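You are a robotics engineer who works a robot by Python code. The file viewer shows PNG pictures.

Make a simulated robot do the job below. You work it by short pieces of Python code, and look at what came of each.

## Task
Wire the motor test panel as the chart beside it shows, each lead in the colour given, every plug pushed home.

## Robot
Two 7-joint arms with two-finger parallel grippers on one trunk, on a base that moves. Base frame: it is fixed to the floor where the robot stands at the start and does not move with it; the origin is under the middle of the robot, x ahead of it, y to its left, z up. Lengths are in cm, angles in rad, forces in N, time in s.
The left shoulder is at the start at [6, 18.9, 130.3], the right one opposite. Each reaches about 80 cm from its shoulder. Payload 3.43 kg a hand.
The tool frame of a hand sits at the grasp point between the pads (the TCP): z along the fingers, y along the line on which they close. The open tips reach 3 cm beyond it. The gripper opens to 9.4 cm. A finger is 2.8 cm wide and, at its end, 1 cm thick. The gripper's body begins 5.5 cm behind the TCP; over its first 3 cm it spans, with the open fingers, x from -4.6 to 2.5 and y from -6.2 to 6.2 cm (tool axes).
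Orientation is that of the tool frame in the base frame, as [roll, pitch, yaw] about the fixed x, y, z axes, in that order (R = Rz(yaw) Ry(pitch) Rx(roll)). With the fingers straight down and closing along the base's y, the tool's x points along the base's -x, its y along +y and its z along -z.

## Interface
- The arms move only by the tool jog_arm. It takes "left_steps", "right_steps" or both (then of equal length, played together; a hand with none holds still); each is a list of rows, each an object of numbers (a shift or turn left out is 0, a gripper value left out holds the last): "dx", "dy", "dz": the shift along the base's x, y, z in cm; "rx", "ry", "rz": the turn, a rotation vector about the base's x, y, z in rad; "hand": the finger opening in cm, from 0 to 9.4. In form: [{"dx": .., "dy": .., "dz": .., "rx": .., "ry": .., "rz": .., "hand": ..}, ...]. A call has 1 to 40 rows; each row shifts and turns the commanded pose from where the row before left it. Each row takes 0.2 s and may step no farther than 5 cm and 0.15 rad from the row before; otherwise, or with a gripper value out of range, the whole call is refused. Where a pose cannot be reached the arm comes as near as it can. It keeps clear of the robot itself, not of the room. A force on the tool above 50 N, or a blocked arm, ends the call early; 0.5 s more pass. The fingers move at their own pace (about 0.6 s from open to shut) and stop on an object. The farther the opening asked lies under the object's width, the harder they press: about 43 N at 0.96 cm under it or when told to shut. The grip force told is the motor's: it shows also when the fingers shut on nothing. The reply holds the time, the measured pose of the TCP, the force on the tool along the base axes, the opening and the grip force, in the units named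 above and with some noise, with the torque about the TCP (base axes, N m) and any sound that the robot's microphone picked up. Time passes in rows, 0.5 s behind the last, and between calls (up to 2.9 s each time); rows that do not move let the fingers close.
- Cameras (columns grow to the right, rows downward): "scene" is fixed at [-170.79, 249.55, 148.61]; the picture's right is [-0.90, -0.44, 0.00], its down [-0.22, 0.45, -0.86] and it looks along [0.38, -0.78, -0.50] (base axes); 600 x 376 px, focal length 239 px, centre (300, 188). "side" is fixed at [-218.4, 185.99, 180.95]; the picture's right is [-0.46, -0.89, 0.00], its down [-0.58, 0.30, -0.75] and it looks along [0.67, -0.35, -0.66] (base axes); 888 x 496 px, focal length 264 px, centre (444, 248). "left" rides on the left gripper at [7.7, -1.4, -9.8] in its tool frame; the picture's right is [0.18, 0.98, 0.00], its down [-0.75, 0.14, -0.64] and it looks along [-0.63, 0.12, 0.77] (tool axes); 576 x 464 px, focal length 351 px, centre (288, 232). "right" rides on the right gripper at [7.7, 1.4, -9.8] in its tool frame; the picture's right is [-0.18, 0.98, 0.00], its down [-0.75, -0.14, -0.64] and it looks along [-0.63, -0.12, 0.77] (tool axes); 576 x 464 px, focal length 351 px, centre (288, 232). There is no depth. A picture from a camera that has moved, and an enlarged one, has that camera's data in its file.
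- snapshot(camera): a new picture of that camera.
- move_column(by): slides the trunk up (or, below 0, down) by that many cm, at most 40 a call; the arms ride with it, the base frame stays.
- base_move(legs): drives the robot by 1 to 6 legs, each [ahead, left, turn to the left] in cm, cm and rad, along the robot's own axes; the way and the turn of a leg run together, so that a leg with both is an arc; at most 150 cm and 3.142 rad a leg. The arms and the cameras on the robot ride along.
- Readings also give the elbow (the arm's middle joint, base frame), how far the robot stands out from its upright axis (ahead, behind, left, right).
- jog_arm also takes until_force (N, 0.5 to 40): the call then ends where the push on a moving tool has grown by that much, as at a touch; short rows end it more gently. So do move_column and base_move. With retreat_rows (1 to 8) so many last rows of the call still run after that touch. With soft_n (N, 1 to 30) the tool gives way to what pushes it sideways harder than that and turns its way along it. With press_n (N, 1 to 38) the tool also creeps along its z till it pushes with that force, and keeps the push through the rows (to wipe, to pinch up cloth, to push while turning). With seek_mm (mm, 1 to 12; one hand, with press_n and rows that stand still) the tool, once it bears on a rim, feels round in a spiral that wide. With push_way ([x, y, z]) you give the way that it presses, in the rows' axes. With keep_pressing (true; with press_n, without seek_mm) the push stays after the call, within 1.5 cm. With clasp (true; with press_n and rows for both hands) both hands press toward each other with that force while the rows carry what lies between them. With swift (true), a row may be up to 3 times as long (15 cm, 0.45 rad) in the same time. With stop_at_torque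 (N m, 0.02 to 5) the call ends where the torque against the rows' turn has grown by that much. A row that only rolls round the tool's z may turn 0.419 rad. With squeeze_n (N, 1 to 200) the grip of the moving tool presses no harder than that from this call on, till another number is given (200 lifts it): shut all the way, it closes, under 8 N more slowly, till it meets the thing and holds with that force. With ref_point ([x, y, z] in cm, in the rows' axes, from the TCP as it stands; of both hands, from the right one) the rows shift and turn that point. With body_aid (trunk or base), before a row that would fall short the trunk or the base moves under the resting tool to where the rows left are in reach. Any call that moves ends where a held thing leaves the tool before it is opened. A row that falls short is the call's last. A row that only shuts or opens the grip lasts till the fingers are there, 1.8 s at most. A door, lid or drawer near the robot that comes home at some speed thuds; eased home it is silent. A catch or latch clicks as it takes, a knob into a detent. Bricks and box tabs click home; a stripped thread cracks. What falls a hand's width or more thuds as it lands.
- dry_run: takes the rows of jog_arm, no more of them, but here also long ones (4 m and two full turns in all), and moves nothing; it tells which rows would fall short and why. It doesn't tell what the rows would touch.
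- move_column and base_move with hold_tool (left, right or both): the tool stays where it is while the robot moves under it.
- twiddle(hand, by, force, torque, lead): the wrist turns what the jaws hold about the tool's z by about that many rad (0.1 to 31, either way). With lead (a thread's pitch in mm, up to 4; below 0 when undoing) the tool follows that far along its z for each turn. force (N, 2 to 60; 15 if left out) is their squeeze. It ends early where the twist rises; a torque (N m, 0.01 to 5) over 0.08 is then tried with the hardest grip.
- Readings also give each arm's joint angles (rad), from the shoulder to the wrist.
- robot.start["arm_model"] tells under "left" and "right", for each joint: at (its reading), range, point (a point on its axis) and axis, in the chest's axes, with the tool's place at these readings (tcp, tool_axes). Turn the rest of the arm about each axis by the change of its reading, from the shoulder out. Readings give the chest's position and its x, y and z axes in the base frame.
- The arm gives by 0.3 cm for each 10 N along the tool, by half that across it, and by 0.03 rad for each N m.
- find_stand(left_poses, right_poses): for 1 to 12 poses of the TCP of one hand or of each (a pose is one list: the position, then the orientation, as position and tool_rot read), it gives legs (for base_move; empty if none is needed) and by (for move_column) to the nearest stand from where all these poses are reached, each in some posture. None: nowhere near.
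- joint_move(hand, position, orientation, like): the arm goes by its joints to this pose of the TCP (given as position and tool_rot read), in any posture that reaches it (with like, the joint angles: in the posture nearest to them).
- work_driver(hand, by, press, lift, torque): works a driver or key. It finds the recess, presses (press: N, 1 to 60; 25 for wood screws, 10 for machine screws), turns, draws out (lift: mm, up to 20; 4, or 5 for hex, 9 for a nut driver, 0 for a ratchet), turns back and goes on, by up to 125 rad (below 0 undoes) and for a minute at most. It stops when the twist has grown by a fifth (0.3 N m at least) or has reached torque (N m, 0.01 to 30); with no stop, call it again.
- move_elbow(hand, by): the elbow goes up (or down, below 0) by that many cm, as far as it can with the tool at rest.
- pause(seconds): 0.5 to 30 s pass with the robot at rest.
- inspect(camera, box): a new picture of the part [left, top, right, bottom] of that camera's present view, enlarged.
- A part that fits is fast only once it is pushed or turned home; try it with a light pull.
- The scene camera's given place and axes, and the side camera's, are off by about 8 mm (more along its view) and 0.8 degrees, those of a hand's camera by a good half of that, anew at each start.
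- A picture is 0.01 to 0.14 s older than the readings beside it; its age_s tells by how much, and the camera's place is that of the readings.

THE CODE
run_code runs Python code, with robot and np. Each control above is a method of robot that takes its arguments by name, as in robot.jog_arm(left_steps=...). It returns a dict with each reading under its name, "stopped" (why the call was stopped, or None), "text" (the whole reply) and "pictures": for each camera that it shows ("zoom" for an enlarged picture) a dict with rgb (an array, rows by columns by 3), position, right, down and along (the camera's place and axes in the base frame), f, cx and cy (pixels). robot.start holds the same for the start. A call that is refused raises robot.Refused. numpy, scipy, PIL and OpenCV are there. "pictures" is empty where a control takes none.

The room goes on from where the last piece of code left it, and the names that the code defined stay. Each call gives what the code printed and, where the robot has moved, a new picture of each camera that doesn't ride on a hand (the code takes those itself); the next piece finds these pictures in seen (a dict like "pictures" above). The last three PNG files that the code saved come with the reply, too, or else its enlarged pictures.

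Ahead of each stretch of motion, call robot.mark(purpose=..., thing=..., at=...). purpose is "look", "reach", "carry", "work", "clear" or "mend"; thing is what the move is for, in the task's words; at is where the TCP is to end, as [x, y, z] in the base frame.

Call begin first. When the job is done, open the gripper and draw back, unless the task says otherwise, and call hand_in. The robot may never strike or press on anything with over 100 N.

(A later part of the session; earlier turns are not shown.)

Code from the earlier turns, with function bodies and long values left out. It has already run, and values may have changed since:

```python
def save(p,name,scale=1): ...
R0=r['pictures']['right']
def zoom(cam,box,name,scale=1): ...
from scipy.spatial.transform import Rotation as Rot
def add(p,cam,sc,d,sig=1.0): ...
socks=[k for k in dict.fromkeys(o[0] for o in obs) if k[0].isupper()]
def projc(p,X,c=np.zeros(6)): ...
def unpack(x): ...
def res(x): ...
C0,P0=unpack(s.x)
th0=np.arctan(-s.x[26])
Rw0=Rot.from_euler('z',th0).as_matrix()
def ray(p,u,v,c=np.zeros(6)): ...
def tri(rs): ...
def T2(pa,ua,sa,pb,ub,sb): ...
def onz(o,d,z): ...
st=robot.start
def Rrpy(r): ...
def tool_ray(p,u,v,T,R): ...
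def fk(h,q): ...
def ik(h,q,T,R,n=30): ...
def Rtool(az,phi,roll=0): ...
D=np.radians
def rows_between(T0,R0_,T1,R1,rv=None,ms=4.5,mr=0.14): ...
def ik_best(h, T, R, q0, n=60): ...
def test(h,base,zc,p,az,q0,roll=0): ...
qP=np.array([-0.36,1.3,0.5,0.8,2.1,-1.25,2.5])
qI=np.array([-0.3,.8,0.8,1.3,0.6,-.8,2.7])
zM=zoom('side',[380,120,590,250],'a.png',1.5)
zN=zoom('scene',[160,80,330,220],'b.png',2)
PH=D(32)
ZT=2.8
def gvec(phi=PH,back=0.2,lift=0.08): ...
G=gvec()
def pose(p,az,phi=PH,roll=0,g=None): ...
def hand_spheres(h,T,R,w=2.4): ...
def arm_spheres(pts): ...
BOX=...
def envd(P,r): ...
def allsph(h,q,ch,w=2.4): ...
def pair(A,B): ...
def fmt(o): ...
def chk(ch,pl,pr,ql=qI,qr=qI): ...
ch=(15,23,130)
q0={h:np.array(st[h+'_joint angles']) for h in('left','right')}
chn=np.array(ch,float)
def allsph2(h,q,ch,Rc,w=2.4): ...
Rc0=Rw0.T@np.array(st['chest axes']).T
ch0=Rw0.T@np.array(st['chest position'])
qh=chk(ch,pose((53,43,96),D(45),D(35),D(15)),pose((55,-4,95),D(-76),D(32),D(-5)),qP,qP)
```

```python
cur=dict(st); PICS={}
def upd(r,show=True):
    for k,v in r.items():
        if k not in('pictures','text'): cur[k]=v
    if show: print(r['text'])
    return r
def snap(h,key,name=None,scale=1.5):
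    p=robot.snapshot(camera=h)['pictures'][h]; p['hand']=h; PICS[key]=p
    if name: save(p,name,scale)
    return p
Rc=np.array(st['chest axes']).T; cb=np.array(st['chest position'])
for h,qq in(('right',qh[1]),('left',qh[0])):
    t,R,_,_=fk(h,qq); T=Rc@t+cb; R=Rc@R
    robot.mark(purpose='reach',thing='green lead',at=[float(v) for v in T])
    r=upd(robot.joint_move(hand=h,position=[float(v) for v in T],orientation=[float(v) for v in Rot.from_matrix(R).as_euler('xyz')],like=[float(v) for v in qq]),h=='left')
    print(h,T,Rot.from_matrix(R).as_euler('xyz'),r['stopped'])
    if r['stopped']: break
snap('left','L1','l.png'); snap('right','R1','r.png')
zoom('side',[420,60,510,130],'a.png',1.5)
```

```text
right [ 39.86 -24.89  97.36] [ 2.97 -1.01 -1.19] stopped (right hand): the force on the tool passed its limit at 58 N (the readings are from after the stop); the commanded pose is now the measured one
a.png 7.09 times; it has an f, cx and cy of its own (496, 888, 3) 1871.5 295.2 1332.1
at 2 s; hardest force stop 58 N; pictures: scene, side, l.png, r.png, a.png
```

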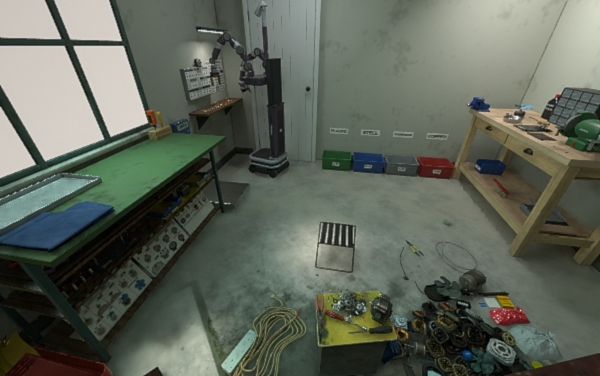

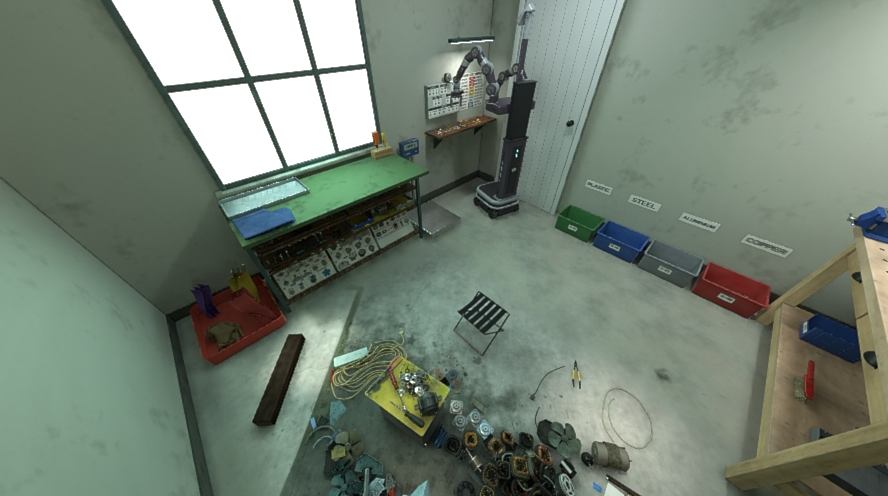

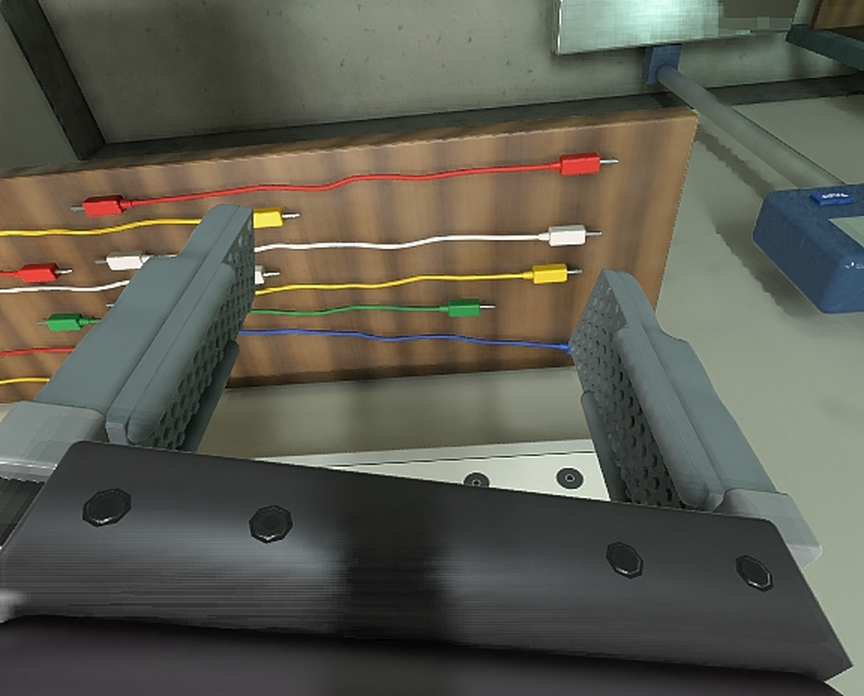

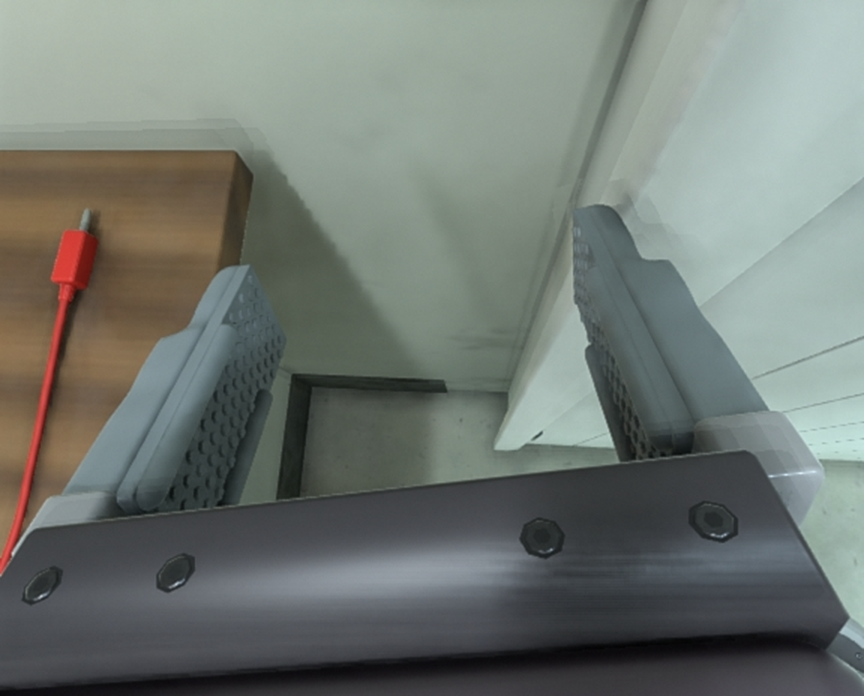

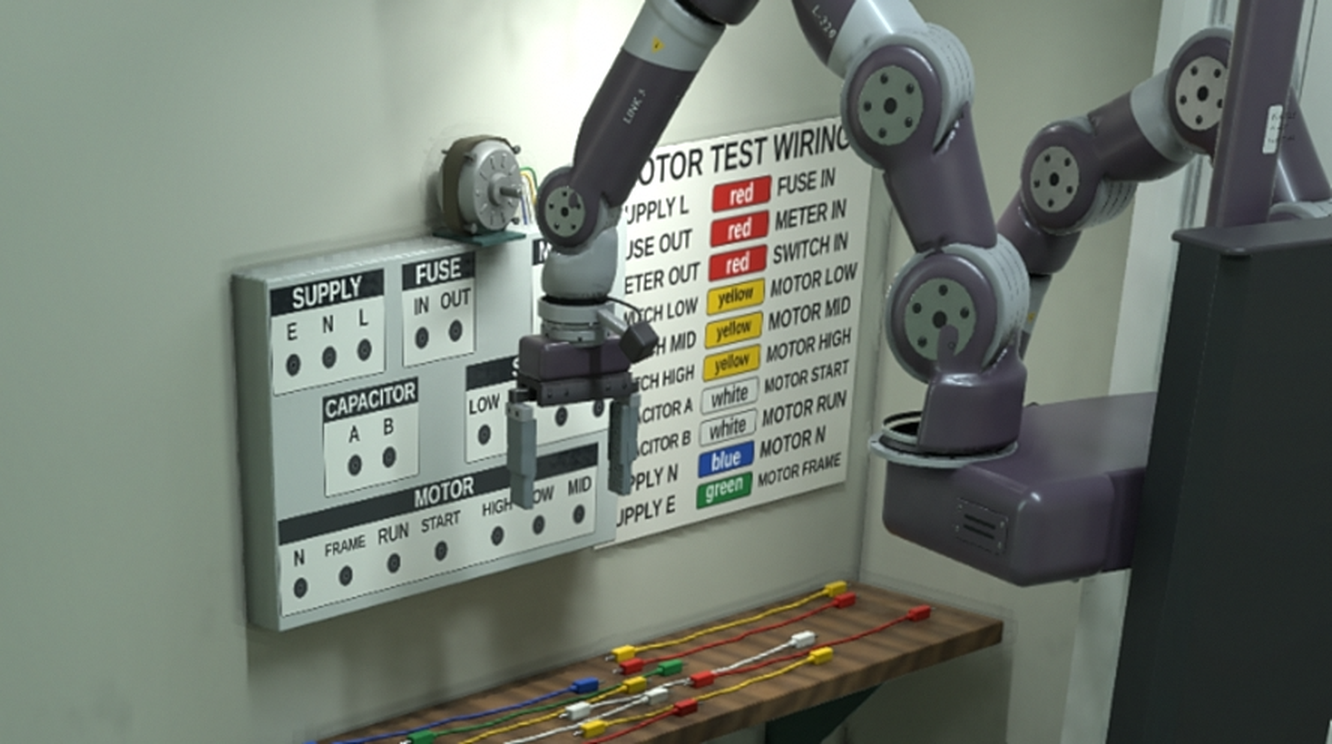

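```python
print(r['text'])
def W(v): return Rw0.T@np.array(v)
T=np.array(cur['right_position']); R=Rrpy(cur['right_tool_rot'])
print('tcp',W(T),'tip',W(T+R@np.array([1.4,5.2,2.8])),W(T+R@np.array([-1.4,5.2,2.8])))
p=PICS['R1']
for uv in[(495,447),(510,451),(508,393),(447,392),(312,389)]: print(uv,W(onz(*ray(p,uv[0]/1.5,uv[1]/1.5),0)))
for uv in[(262,43),(246,17),(220,85)]: print('R0',uv,W(onz(*ray(R0,uv[0]/1.5,uv[1]/1.5),0)))
print(T2(zM,(1060,546),1.5,zN,(976,441),2),T2(zM,(1038,541),1.5,zN,(958,441),2))
zoom('right',[300,60,500,320],'a.png',2)
```

```text
time: 2.4
left_position: [33.06, 40.93, 115.18]
left_tool_rot: [3.141, 0.002, -3.138]
left_ft_force: [0.3, 0.0, 0.6]
left_moment: [-0.02, 0.04, -0.02]
left_width: 9.39
left_grip_force: 0.1
left_joint angles: [0.681, 0.391, 0.168, 2.016, 0.002, 0.565, -0.682]
left_elbow: [19.25, 29.44, 156.74]
right_position: [43.86, -22.3, 97.61]
right_tool_rot: [3.017, -0.945, -1.022]
right_ft_force: [13.4, 9.1, -4.4]
right_moment: [0.36, -0.2, 0.3]
right_width: 8.52
right_grip_force: 0.0
right_joint angles: [-0.363, 0.653, 1.208, 1.042, 1.714, -0.965, 2.759]
right_elbow: [28.33, -10.28, 134.94]
trunk travel left (down, up): [-87.5, 11.5]
robot x, y, heading: [0.22, -0.07, 0.003]
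stands out: [49.9, 23.0, 47.0, 27.5]
chest position: [0.12, 0.04, 130.26]
chest axes: [[1.0, 0.0027, -0.0006], [-0.0027, 1.0, 0.0], [0.0006, 0.0, 1.0]]
stops so far: 1, the hardest at 58 N
stopped (right hand): the force on the tool passed its limit at 58 N (the readings are from after the stop); the commanded pose is now the measured one
tcp [ 35.99 -33.55  97.61] tip [ 31.36 -37.47  97.5 ] [ 30.92 -35.89  95.23]
(495, 447) [ 30.91 -37.72   0.  ]
(510, 451) [ 27.87 -37.07   0.  ]
(508, 393) [ 28.5  -48.95   0.  ]
(447, 392) [ 41.24 -48.62   0.  ]
(312, 389) [ 70.32 -48.05   0.  ]
R0 (262, 43) [ 30.76 -37.26   0.  ]
R0 (246, 17) [ 26.23 -37.24   0.  ]
R0 (220, 85) [ 32.82 -48.92   0.  ]
(array([-58.71, -38.4 ,   0.1 ]), array([0.04, 0.04])) (array([-53.91, -38.05,  -0.44]), array([0.29, 0.29]))
a.png 1.78 times; it has an f, cx and cy of its own (464, 576, 3) 626.6 88.1 307.0
at 2 s; pictures: a.png
```

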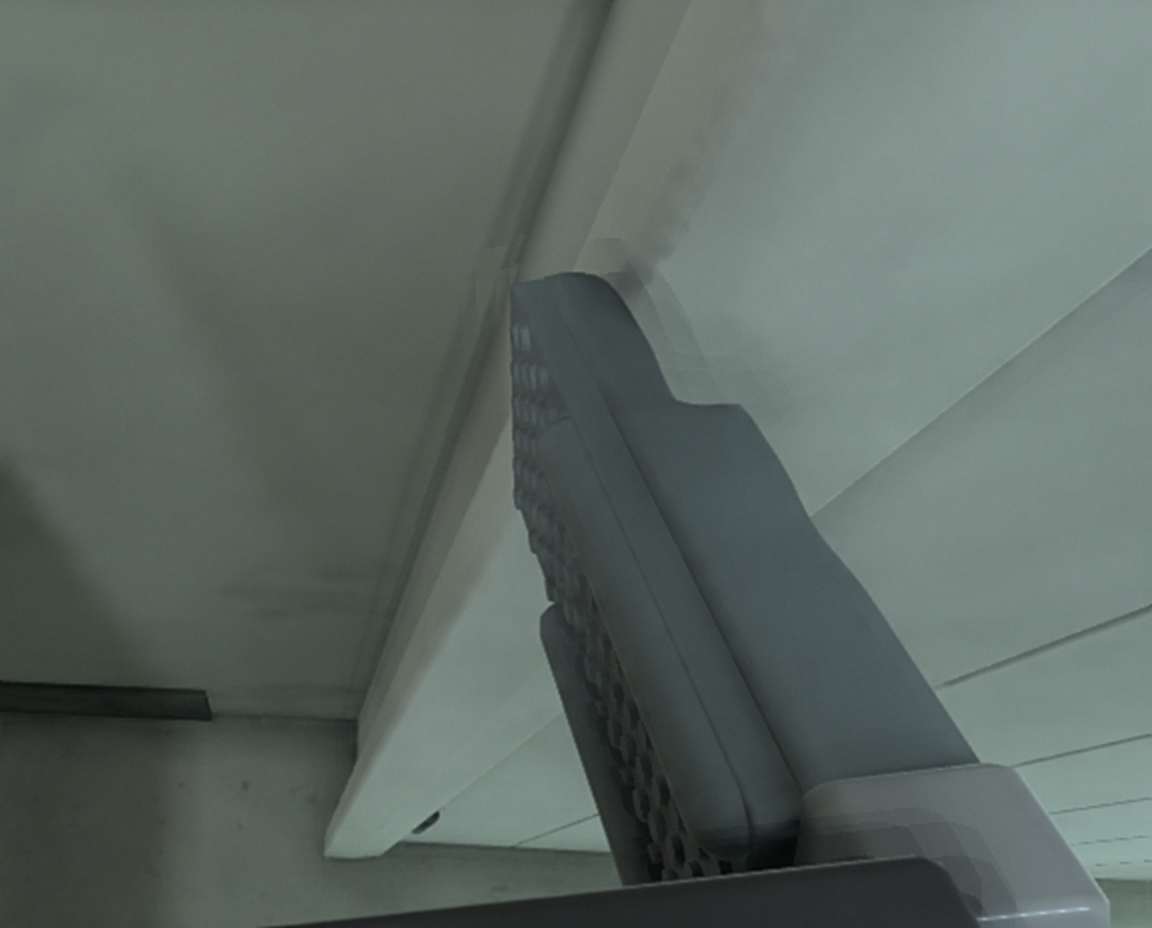

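```python
BOX['door']=([-100,-70,0],[31.3,-37.0,250])
def Bv(v): return Rw0@np.array(v,float)
def tool(h): return W(cur[h+'_position']),Rw0.T@Rrpy(cur[h+'_tool_rot'])
def chest(): return W(cur['chest position']),Rw0.T@np.array(cur['chest axes']).T
def qof(h): return np.array(cur[h+'_joint angles'])
d=Bv([2.0,2.5,0])
rows=[dict(dx=d[0]*f,dy=d[1]*f,dz=0,hand=w) for f,w in((0.3,8.5),(0.4,3.0),(0.3,3.0))]
print(robot.dry_run(right_steps=rows)['text'])
robot.mark(purpose='mend',thing='right hand off the door frame',at=[float(v) for v in np.array(cur['right_position'])+d])
r=upd(robot.jog_arm(right_steps=rows))
c,Rc=chest(); oq=allsph2('right',qof('right'),c,Rc,3); print(fmt(envd(*oq)))
qq=chk(ch,pose((52,46,96),D(42),D(35),D(15)),pose((55,-4,95),D(-76),D(32),D(-5)),qP,qP)[0]
for t in np.linspace(0,1,9):
    q=qof('left')*(1-t)+qq*t; S=allsph2('left',q,c,Rc,9.4); print(round(t,2),(Rc@fk('left',q)[0]+c).round(0),fmt(envd(*S)),round(pair(S,oq),1))
```

```text
every row is in reach
time: 4.4
left_position: [33.52, 41.04, 114.84]
left_tool_rot: [-3.14, -0.002, -3.139]
left_ft_force: [-0.8, 0.0, -0.1]
left_moment: [0.01, -0.02, 0.02]
left_width: 9.39
left_grip_force: 0.0
left_joint angles: [0.679, 0.401, 0.166, 2.005, 0.0, 0.569, -0.679]
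left_elbow: [19.63, 30.03, 156.44]
right_position: [44.87, -19.64, 97.61]
right_tool_rot: [2.978, -0.95, -1.014]
right_ft_force: [-0.7, -0.5, -0.6]
right_moment: [-0.03, 0.02, -0.01]
right_width: 3.05
right_grip_force: 0.1
right_joint angles: [-0.424, 0.731, 1.126, 0.995, 1.831, -1.007, 2.683]
right_elbow: [28.81, -8.57, 134.19]
right joints allow a turn about the tool's z of: [0.524, -5.934]
trunk travel left (down, up): [-87.5, 11.5]
robot x, y, heading: [0.0, -0.34, 0.004]
stands out: [48.3, 23.0, 47.3, 27.4]
chest position: [0.32, 0.19, 130.17]
chest axes: [[1.0, 0.003, -0.0014], [-0.003, 1.0, -0.001], [0.0014, 0.001, 1.0]]
stops so far: 1, the hardest at 58 N
{'door': 5.1}
   left [-0.5   0.5   1.32  1.43  1.34 -1.    2.95] 0.0 {}
   right [-0.35  0.67  1.27  1.    1.85 -1.06  2.8 ] 0.0 {}
   arms 7.6
0.0 [ 43.  30. 115.] {} 24.4
0.12 [ 48.  25. 112.] {} 24.1
0.25 [ 50.  20. 109.] {} 22.8
0.38 [ 52.  15. 106.] {} 17.2
0.5 [ 51.  12. 103.] {} 14.7
0.62 [ 50.   9. 100.] {} 13.8
0.75 [47.  9. 99.] {} 9.8
0.88 [44.  9. 98.] {} 7.3
1.0 [41. 11. 98.] {} 5.2
at 4 s; pictures: scene, side
```

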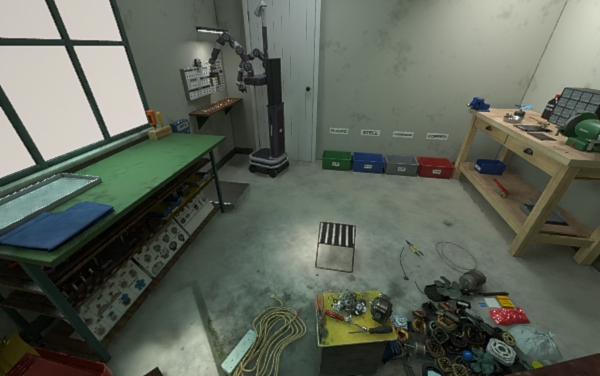

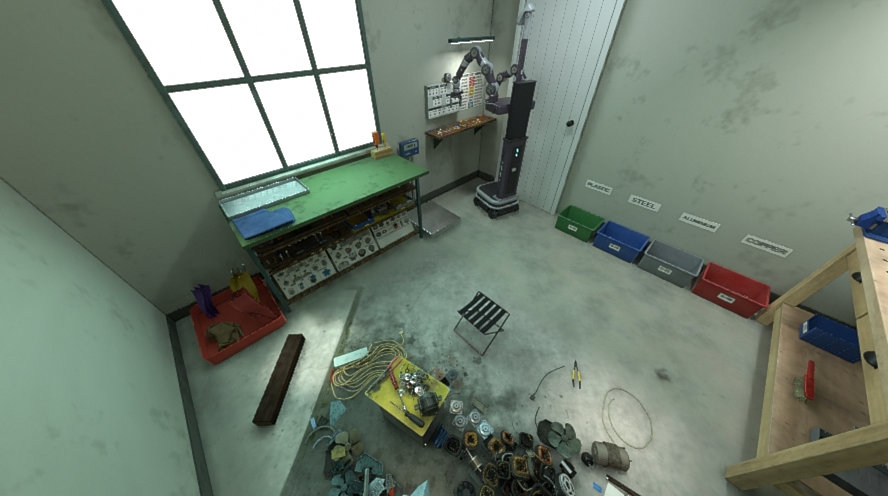

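```python
snap('right','R2')
qq=chk(ch,pose((52,46,96),D(42),D(35),D(24)),pose((55,-4,95),D(-76),D(32),D(-5)),qP,qP)[0]
Rcb=np.array(cur['chest axes']).T; cb=np.array(cur['chest position'])
t,R,_,_=fk('left',qq); T=Rcb@t+cb; R=Rcb@R
print([round(pair(allsph2('left',qof('left')*(1-t)+qq*t,c,Rc,9.4),oq),1) for t in np.linspace(0,1,9)])
robot.mark(purpose='reach',thing='green lead',at=[float(v) for v in T])
r=upd(robot.joint_move(hand='left',position=[float(v) for v in T],orientation=[float(v) for v in Rot.from_matrix(R).as_euler('xyz')],like=[float(v) for v in qq]))
snap('left','L2','l.png'); snap('right','R3','r.png')
zoom('side',[420,60,510,130],'a.png',1.5)
def leg_to(a,b,head=0):
    x,y,hd=cur['robot x, y, heading']; d=Bv([a,b,0])[:2]-[x,y]
    c_,s_=np.cos(hd),np.sin(hd); d=np.array([c_*d[0]+s_*d[1],-s_*d[0]+c_*d[1]]); t=th0+head-hd
    if abs(t)>1e-6: d=np.linalg.solve(np.array([[np.sin(t),np.cos(t)-1],[1-np.cos(t),np.sin(t)]])/t,d)
    return [float(d[0]),float(d[1]),float(t)]
def chk_leg(leg,n=7):
    c,Rc=chest()
    for f in np.linspace(0,1,n)[1:]:
        t=leg[2]*f+1e-9; d=np.array([[np.sin(t),np.cos(t)-1],[1-np.cos(t),np.sin(t)]])/t@np.array(leg[:2])*f
        c2=c+Rc@np.r_[d,0]; R2=Rot.from_euler('z',t).as_matrix()@Rc
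        print(round(f,2),c2.round(0),[fmt(envd(*allsph2(h,qof(h),c2,R2,cur[h+'_width']))) for h in('left','right')])
leg=leg_to(14,23); print(leg); chk_leg(leg)
```

```text
left [-0.53  0.57  1.26  1.38  1.5  -1.02  2.73] 0.0 {}
   right [-0.35  0.67  1.27  1.    1.85 -1.06  2.8 ] 0.0 {}
   arms 6.1
[24.4, 24.1, 22.9, 17.1, 14.6, 13.1, 8.6, 6.0, 3.7]
time: 8.5
left_position: [36.38, 21.31, 98.07]
left_tool_rot: [-2.482, -0.846, 0.208]
left_ft_force: [-0.6, 0.1, -0.3]
left_moment: [0.02, 0.02, -0.05]
left_width: 9.39
left_grip_force: 0.2
left_joint angles: [-0.534, 0.557, 1.292, 1.36, 1.501, -1.025, 2.721]
left_elbow: [25.7, 7.43, 136.06]
right_position: [44.91, -19.66, 97.47]
right_tool_rot: [2.98, -0.95, -1.015]
right_ft_force: [0.0, -0.2, 0.4]
right_moment: [-0.01, -0.01, 0.01]
right_width: 3.05
right_grip_force: 0.1
right_joint angles: [-0.424, 0.733, 1.124, 0.991, 1.831, -1.007, 2.683]
right_elbow: [28.84, -8.64, 134.4]
trunk travel left (down, up): [-87.5, 11.5]
robot x, y, heading: [-0.01, -0.34, 0.004]
stands out: [48.4, 23.0, 27.9, 27.5]
chest position: [0.33, -0.06, 130.38]
chest axes: [[1.0, 0.003, -0.0016], [-0.003, 1.0, 0.0], [0.0016, 0.0, 1.0]]
stops so far: 1, the hardest at 58 N
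a.png 7.09 times; it has an f, cx and cy of its own (496, 888, 3) 1871.5 295.2 1332.1
[10.7956709301476, 25.121814695508217, 0.2759620787246505]
0.17 [  3.   3. 130.] [{}, {}]
0.33 [  6.   7. 130.] [{}, {}]
0.5 [  8.  11. 130.] [{}, {}]
0.67 [ 10.  15. 130.] [{}, {}]
0.83 [ 13.  19. 130.] [{}, {}]
1.0 [ 14.  23. 130.] [{}, {'panel': 3.9}]
at 8 s; pictures: scene, side, l.png, r.png, a.png
```

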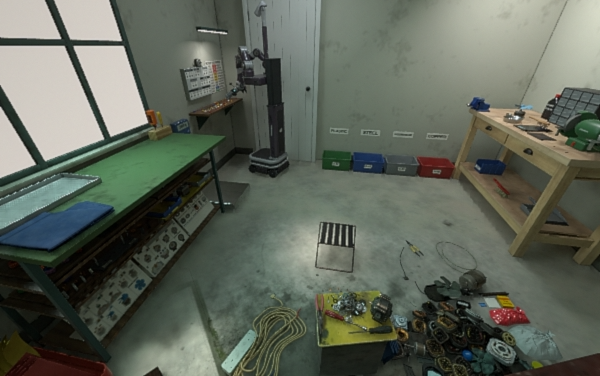

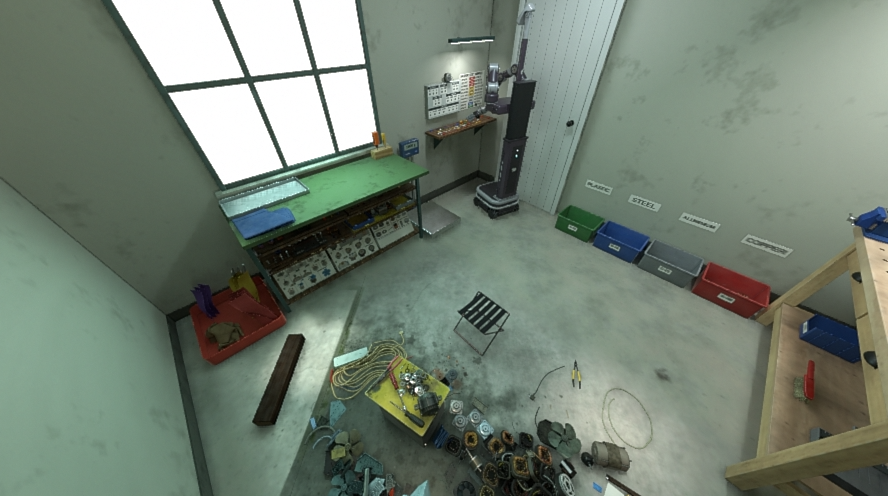

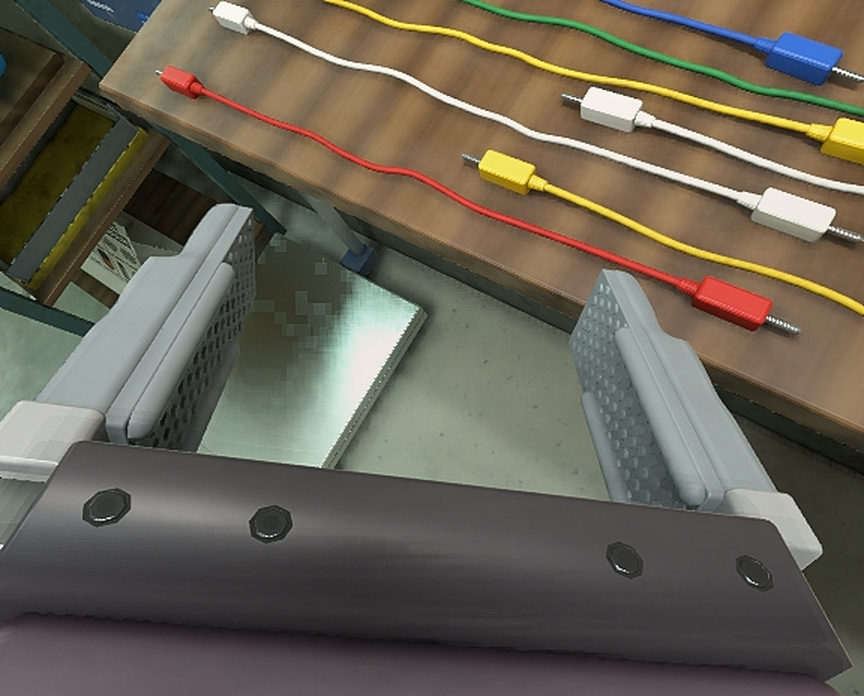

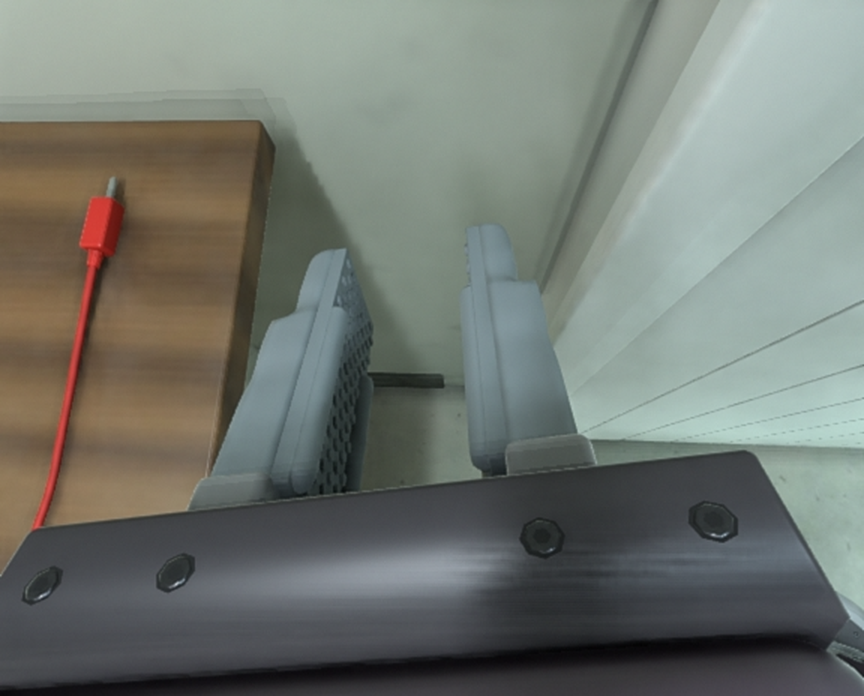

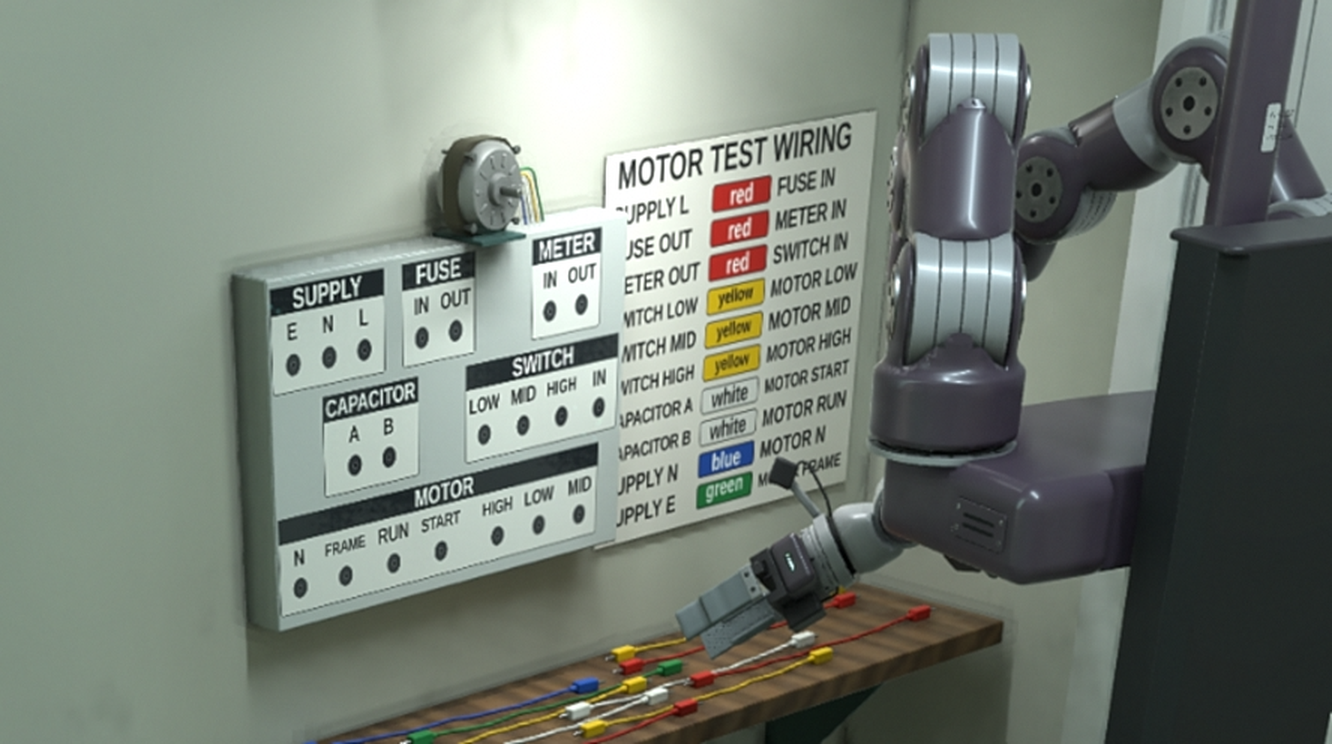

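```python
from scipy import ndimage as ndi
def zoomq(cam,box):
    p=robot.inspect(camera=cam,box=[float(v) for v in box])['pictures']['zoom']; p['hand']=cam; return p
def blobc(p,uv,rad):
    g=p['rgb'].astype(float).mean(2); u,v=uv; u0,v0=int(max(0,u-rad)),int(max(0,v-rad)); w=g[v0:int(v+rad)+1,u0:int(u+rad)+1]
    lo,hi=np.percentile(w,5),np.percentile(w,75); m=ndi.binary_fill_holes(w<(lo+hi)/2); lab,n=ndi.label(m)
    k=lab[int(v-v0),int(u-u0)]
    if k==0: return None
    m=lab==k; wt=np.clip((hi-w)/(hi-lo),0,1); wt[ndi.binary_erosion(m,iterations=2)]=1; wt[~ndi.binary_dilation(m,iterations=2)]=0
    yy,xx=np.mgrid[:w.shape[0],:w.shape[1]]
    return np.array([u0+(wt*xx).sum()/wt.sum()+0.5,v0+(wt*yy).sum()/wt.sum()+0.5])
SOBS={}
for cam,box in(('side',[420,76,490,120]),('scene',[176,60,226,104])):
    for rep in range(3):
        p=zoomq(cam,box)
        for k in socks:
            uv=blobc(p,projc(p,P0[k],C0[cam]),16 if cam=='side' else 10)
            if uv is None: print('miss',cam,k); continue
            o,d=ray(p,*uv,C0[cam]); o=W(o); d=W(d); SOBS.setdefault(k,{}).setdefault(cam,[]).append((o+d*(66.27-o[0])/d[0])[1:])
for k in socks: print(k,np.mean(SOBS[k]['side'],0),np.mean(SOBS[k].get('scene',[[0,0]]),0))
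PICS['L2a']=zoom('left',[290,20,576,250],'a.png',2); PICS['L2a']['hand']='left'
PICS['L2b']=zoom('left',[60,0,220,128],'b.png',2); PICS['L2b']['hand']='left'
PICS['R3a']=zoom('right',[20,70,200,215],'c.png',2); PICS['R3a']['hand']='right'
```

```text
SE [ 43.85 121.65] [ 43.85 121.66]
SN [ 39.35 121.65] [ 39.31 121.65]
SL [ 34.85 121.66] [ 34.8  121.65]
FI [ 27.35 121.66] [ 27.29 121.66]
FO [ 22.86 121.68] [ 22.77 121.67]
CA [ 36.34 112.03] [ 36.31 112.03]
CB [ 31.84 112.03] [ 31.79 112.02]
WL [ 18.83 112.03] [ 18.75 112.  ]
WH [  7.84 112.04] [  7.71 112.  ]
MN [ 43.83 102.41] [ 43.82 102.4 ]
MF [ 37.83 102.41] [ 37.82 102.4 ]
MR [ 31.34 102.42] [ 31.29 102.39]
MS [ 24.82 102.42] [ 24.76 102.39]
MH [ 16.83 102.42] [ 16.73 102.39]
ML [ 10.82 102.43] [ 10.72 102.38]
MM [  4.82 102.43] [  4.7  102.38]
EI [  9.85 121.66] [  9.72 121.64]
EO [  5.35 121.66] [  5.2  121.64]
WM [ 13.35 112.04] [ 13.23 112.  ]
WI [  2.33 112.04] [  2.19 112.  ]
a.png 2.01 times; it has an f, cx and cy of its own (464, 576, 3) 707.1 -4.0 427.4
b.png 3.60 times; it has an f, cx and cy of its own (464, 576, 3) 1264.0 820.8 835.2
c.png 3.20 times; it has an f, cx and cy of its own (464, 576, 3) 1123.5 857.6 518.4
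at 8 s; pictures: a.png, b.png, c.png
```

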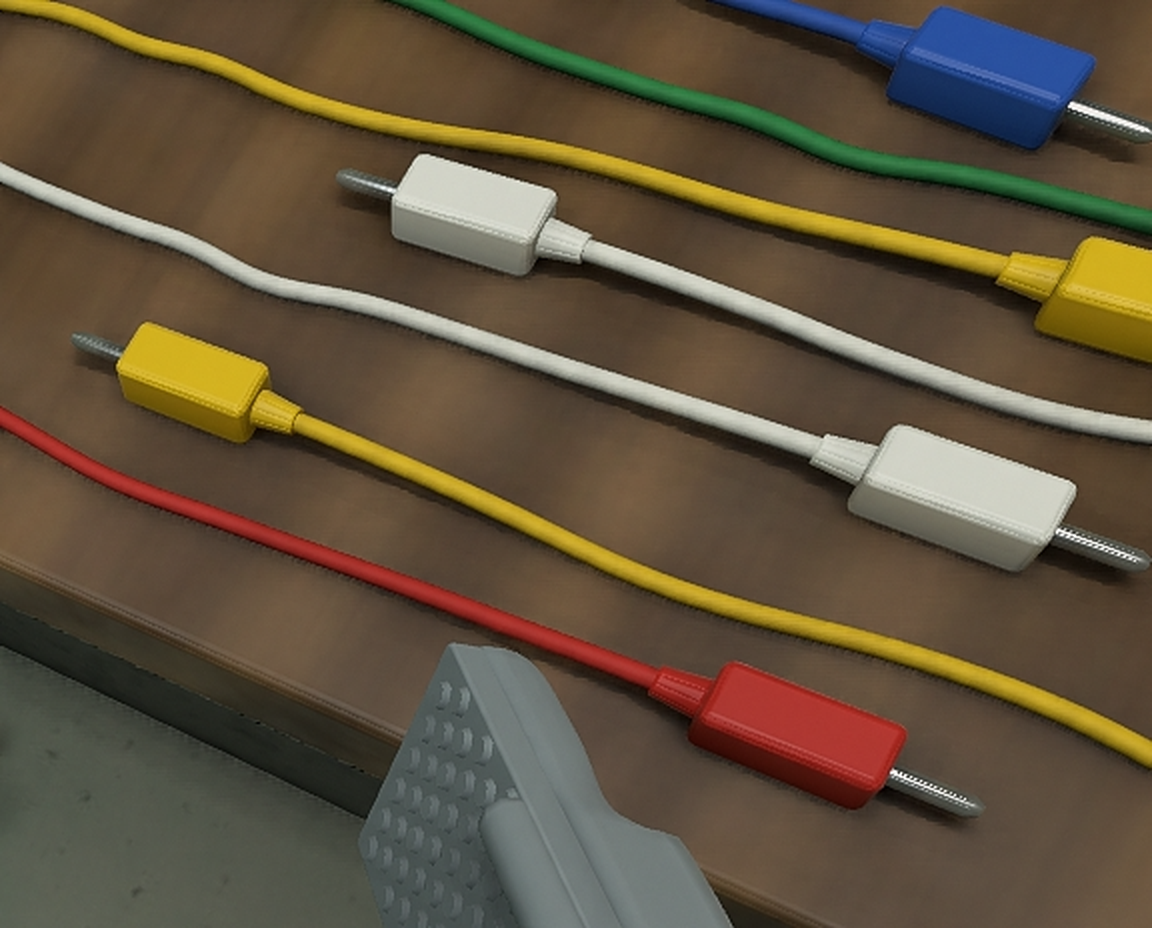

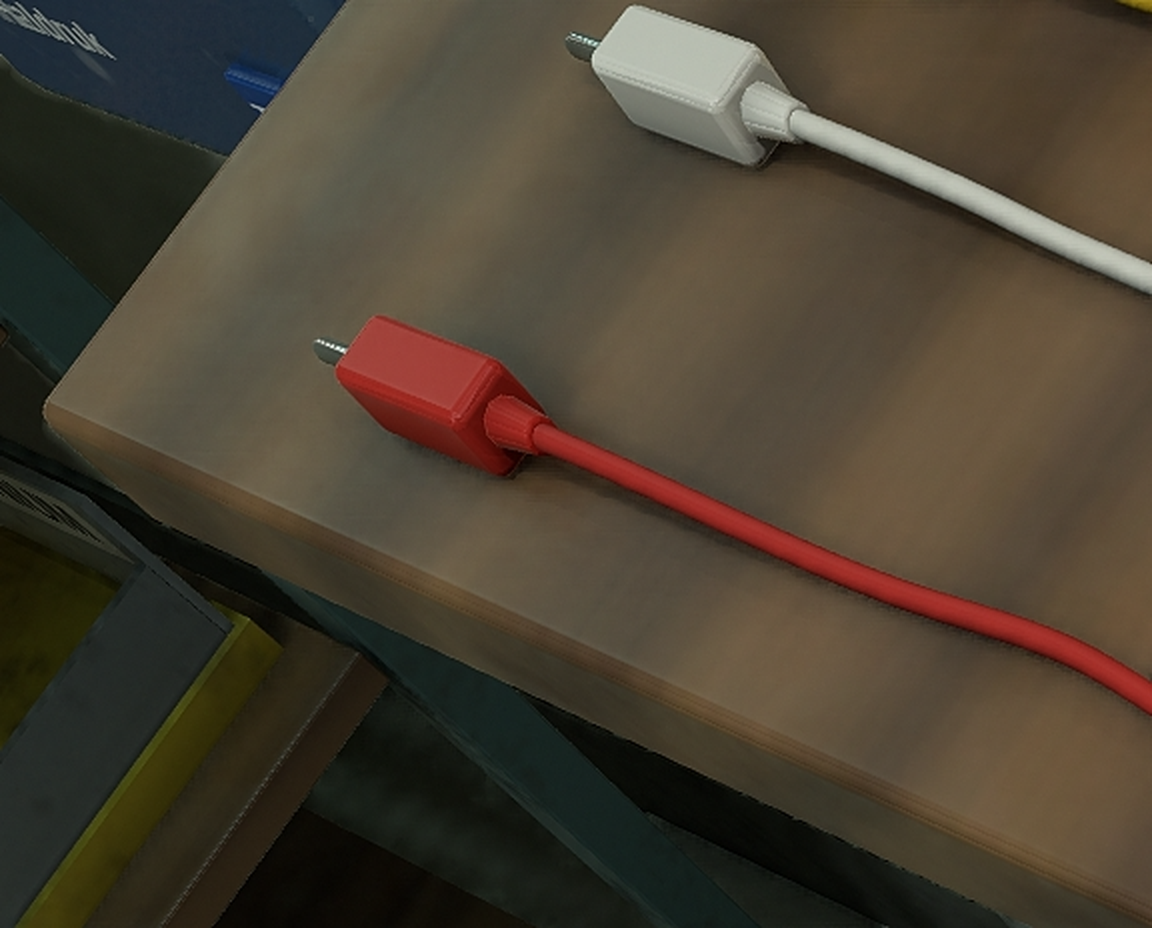

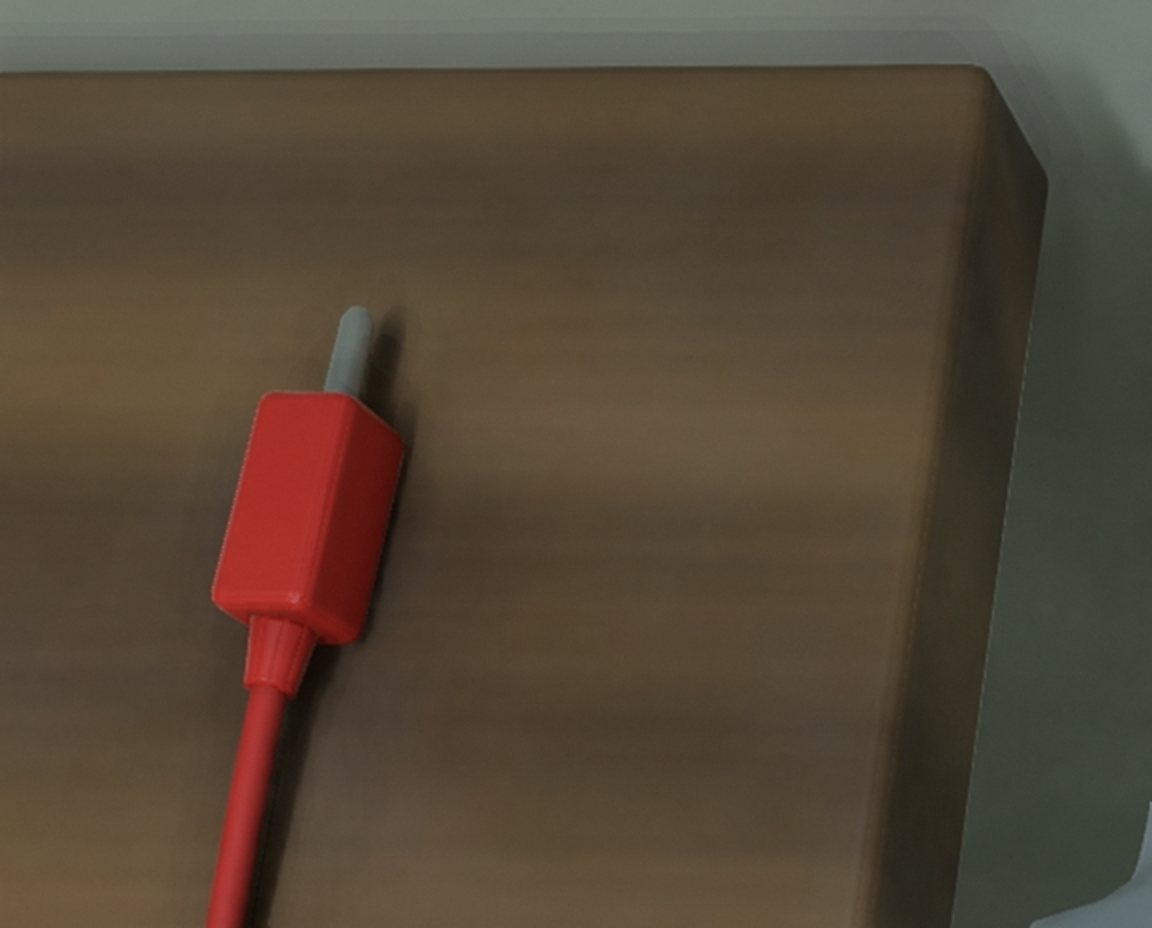

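```python
robot.mark(purpose='reach',thing='green lead',at=[float(v) for v in Bv([59,3.5,97.5])])
r=upd(robot.base_move(legs=[leg]))
print(tool('left')[0],tool('right')[0],chest()[0])
snap('left','L4','l.png'); snap('right','R4','r.png')
zoom('scene',[176,54,256,124],'a.png',2)
```

```text
time: 10.8
left_position: [36.52, 57.16, 98.09]
left_tool_rot: [-2.48, -0.846, 0.492]
left_ft_force: [0.2, 0.0, 0.0]
left_moment: [-0.03, 0.0, 0.04]
left_width: 9.39
left_grip_force: 0.1
left_joint angles: [-0.532, 0.559, 1.292, 1.358, 1.501, -1.025, 2.721]
left_elbow: [30.05, 40.85, 136.02]
right_position: [55.95, 20.02, 97.57]
right_tool_rot: [2.976, -0.951, -0.729]
right_ft_force: [0.3, 0.0, 0.7]
right_moment: [0.0, -0.04, 0.01]
right_width: 3.05
right_grip_force: 0.0
right_joint angles: [-0.424, 0.735, 1.124, 0.991, 1.831, -1.009, 2.683]
right_elbow: [37.41, 26.28, 134.39]
trunk travel left (down, up): [-87.6, 11.4]
robot x, y, heading: [7.41, 26.52, 0.288]
stands out: [48.4, 26.1, 28.0, 27.4]
chest position: [7.72, 26.46, 130.46]
chest axes: [[0.9592, 0.2826, -0.002], [-0.2826, 0.9592, -0.0011], [0.0016, 0.0016, 1.0]]
stops so far: 1, the hardest at 58 N
[50.89 44.84 98.09] [59.3   3.78 97.57] [ 14.73  23.3  130.46]
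a.png 5.37 times; it has an f, cx and cy of its own (376, 600, 3) 1284.8 751.2 719.8
at 11 s; pictures: scene, side, l.png, r.png, a.png
```

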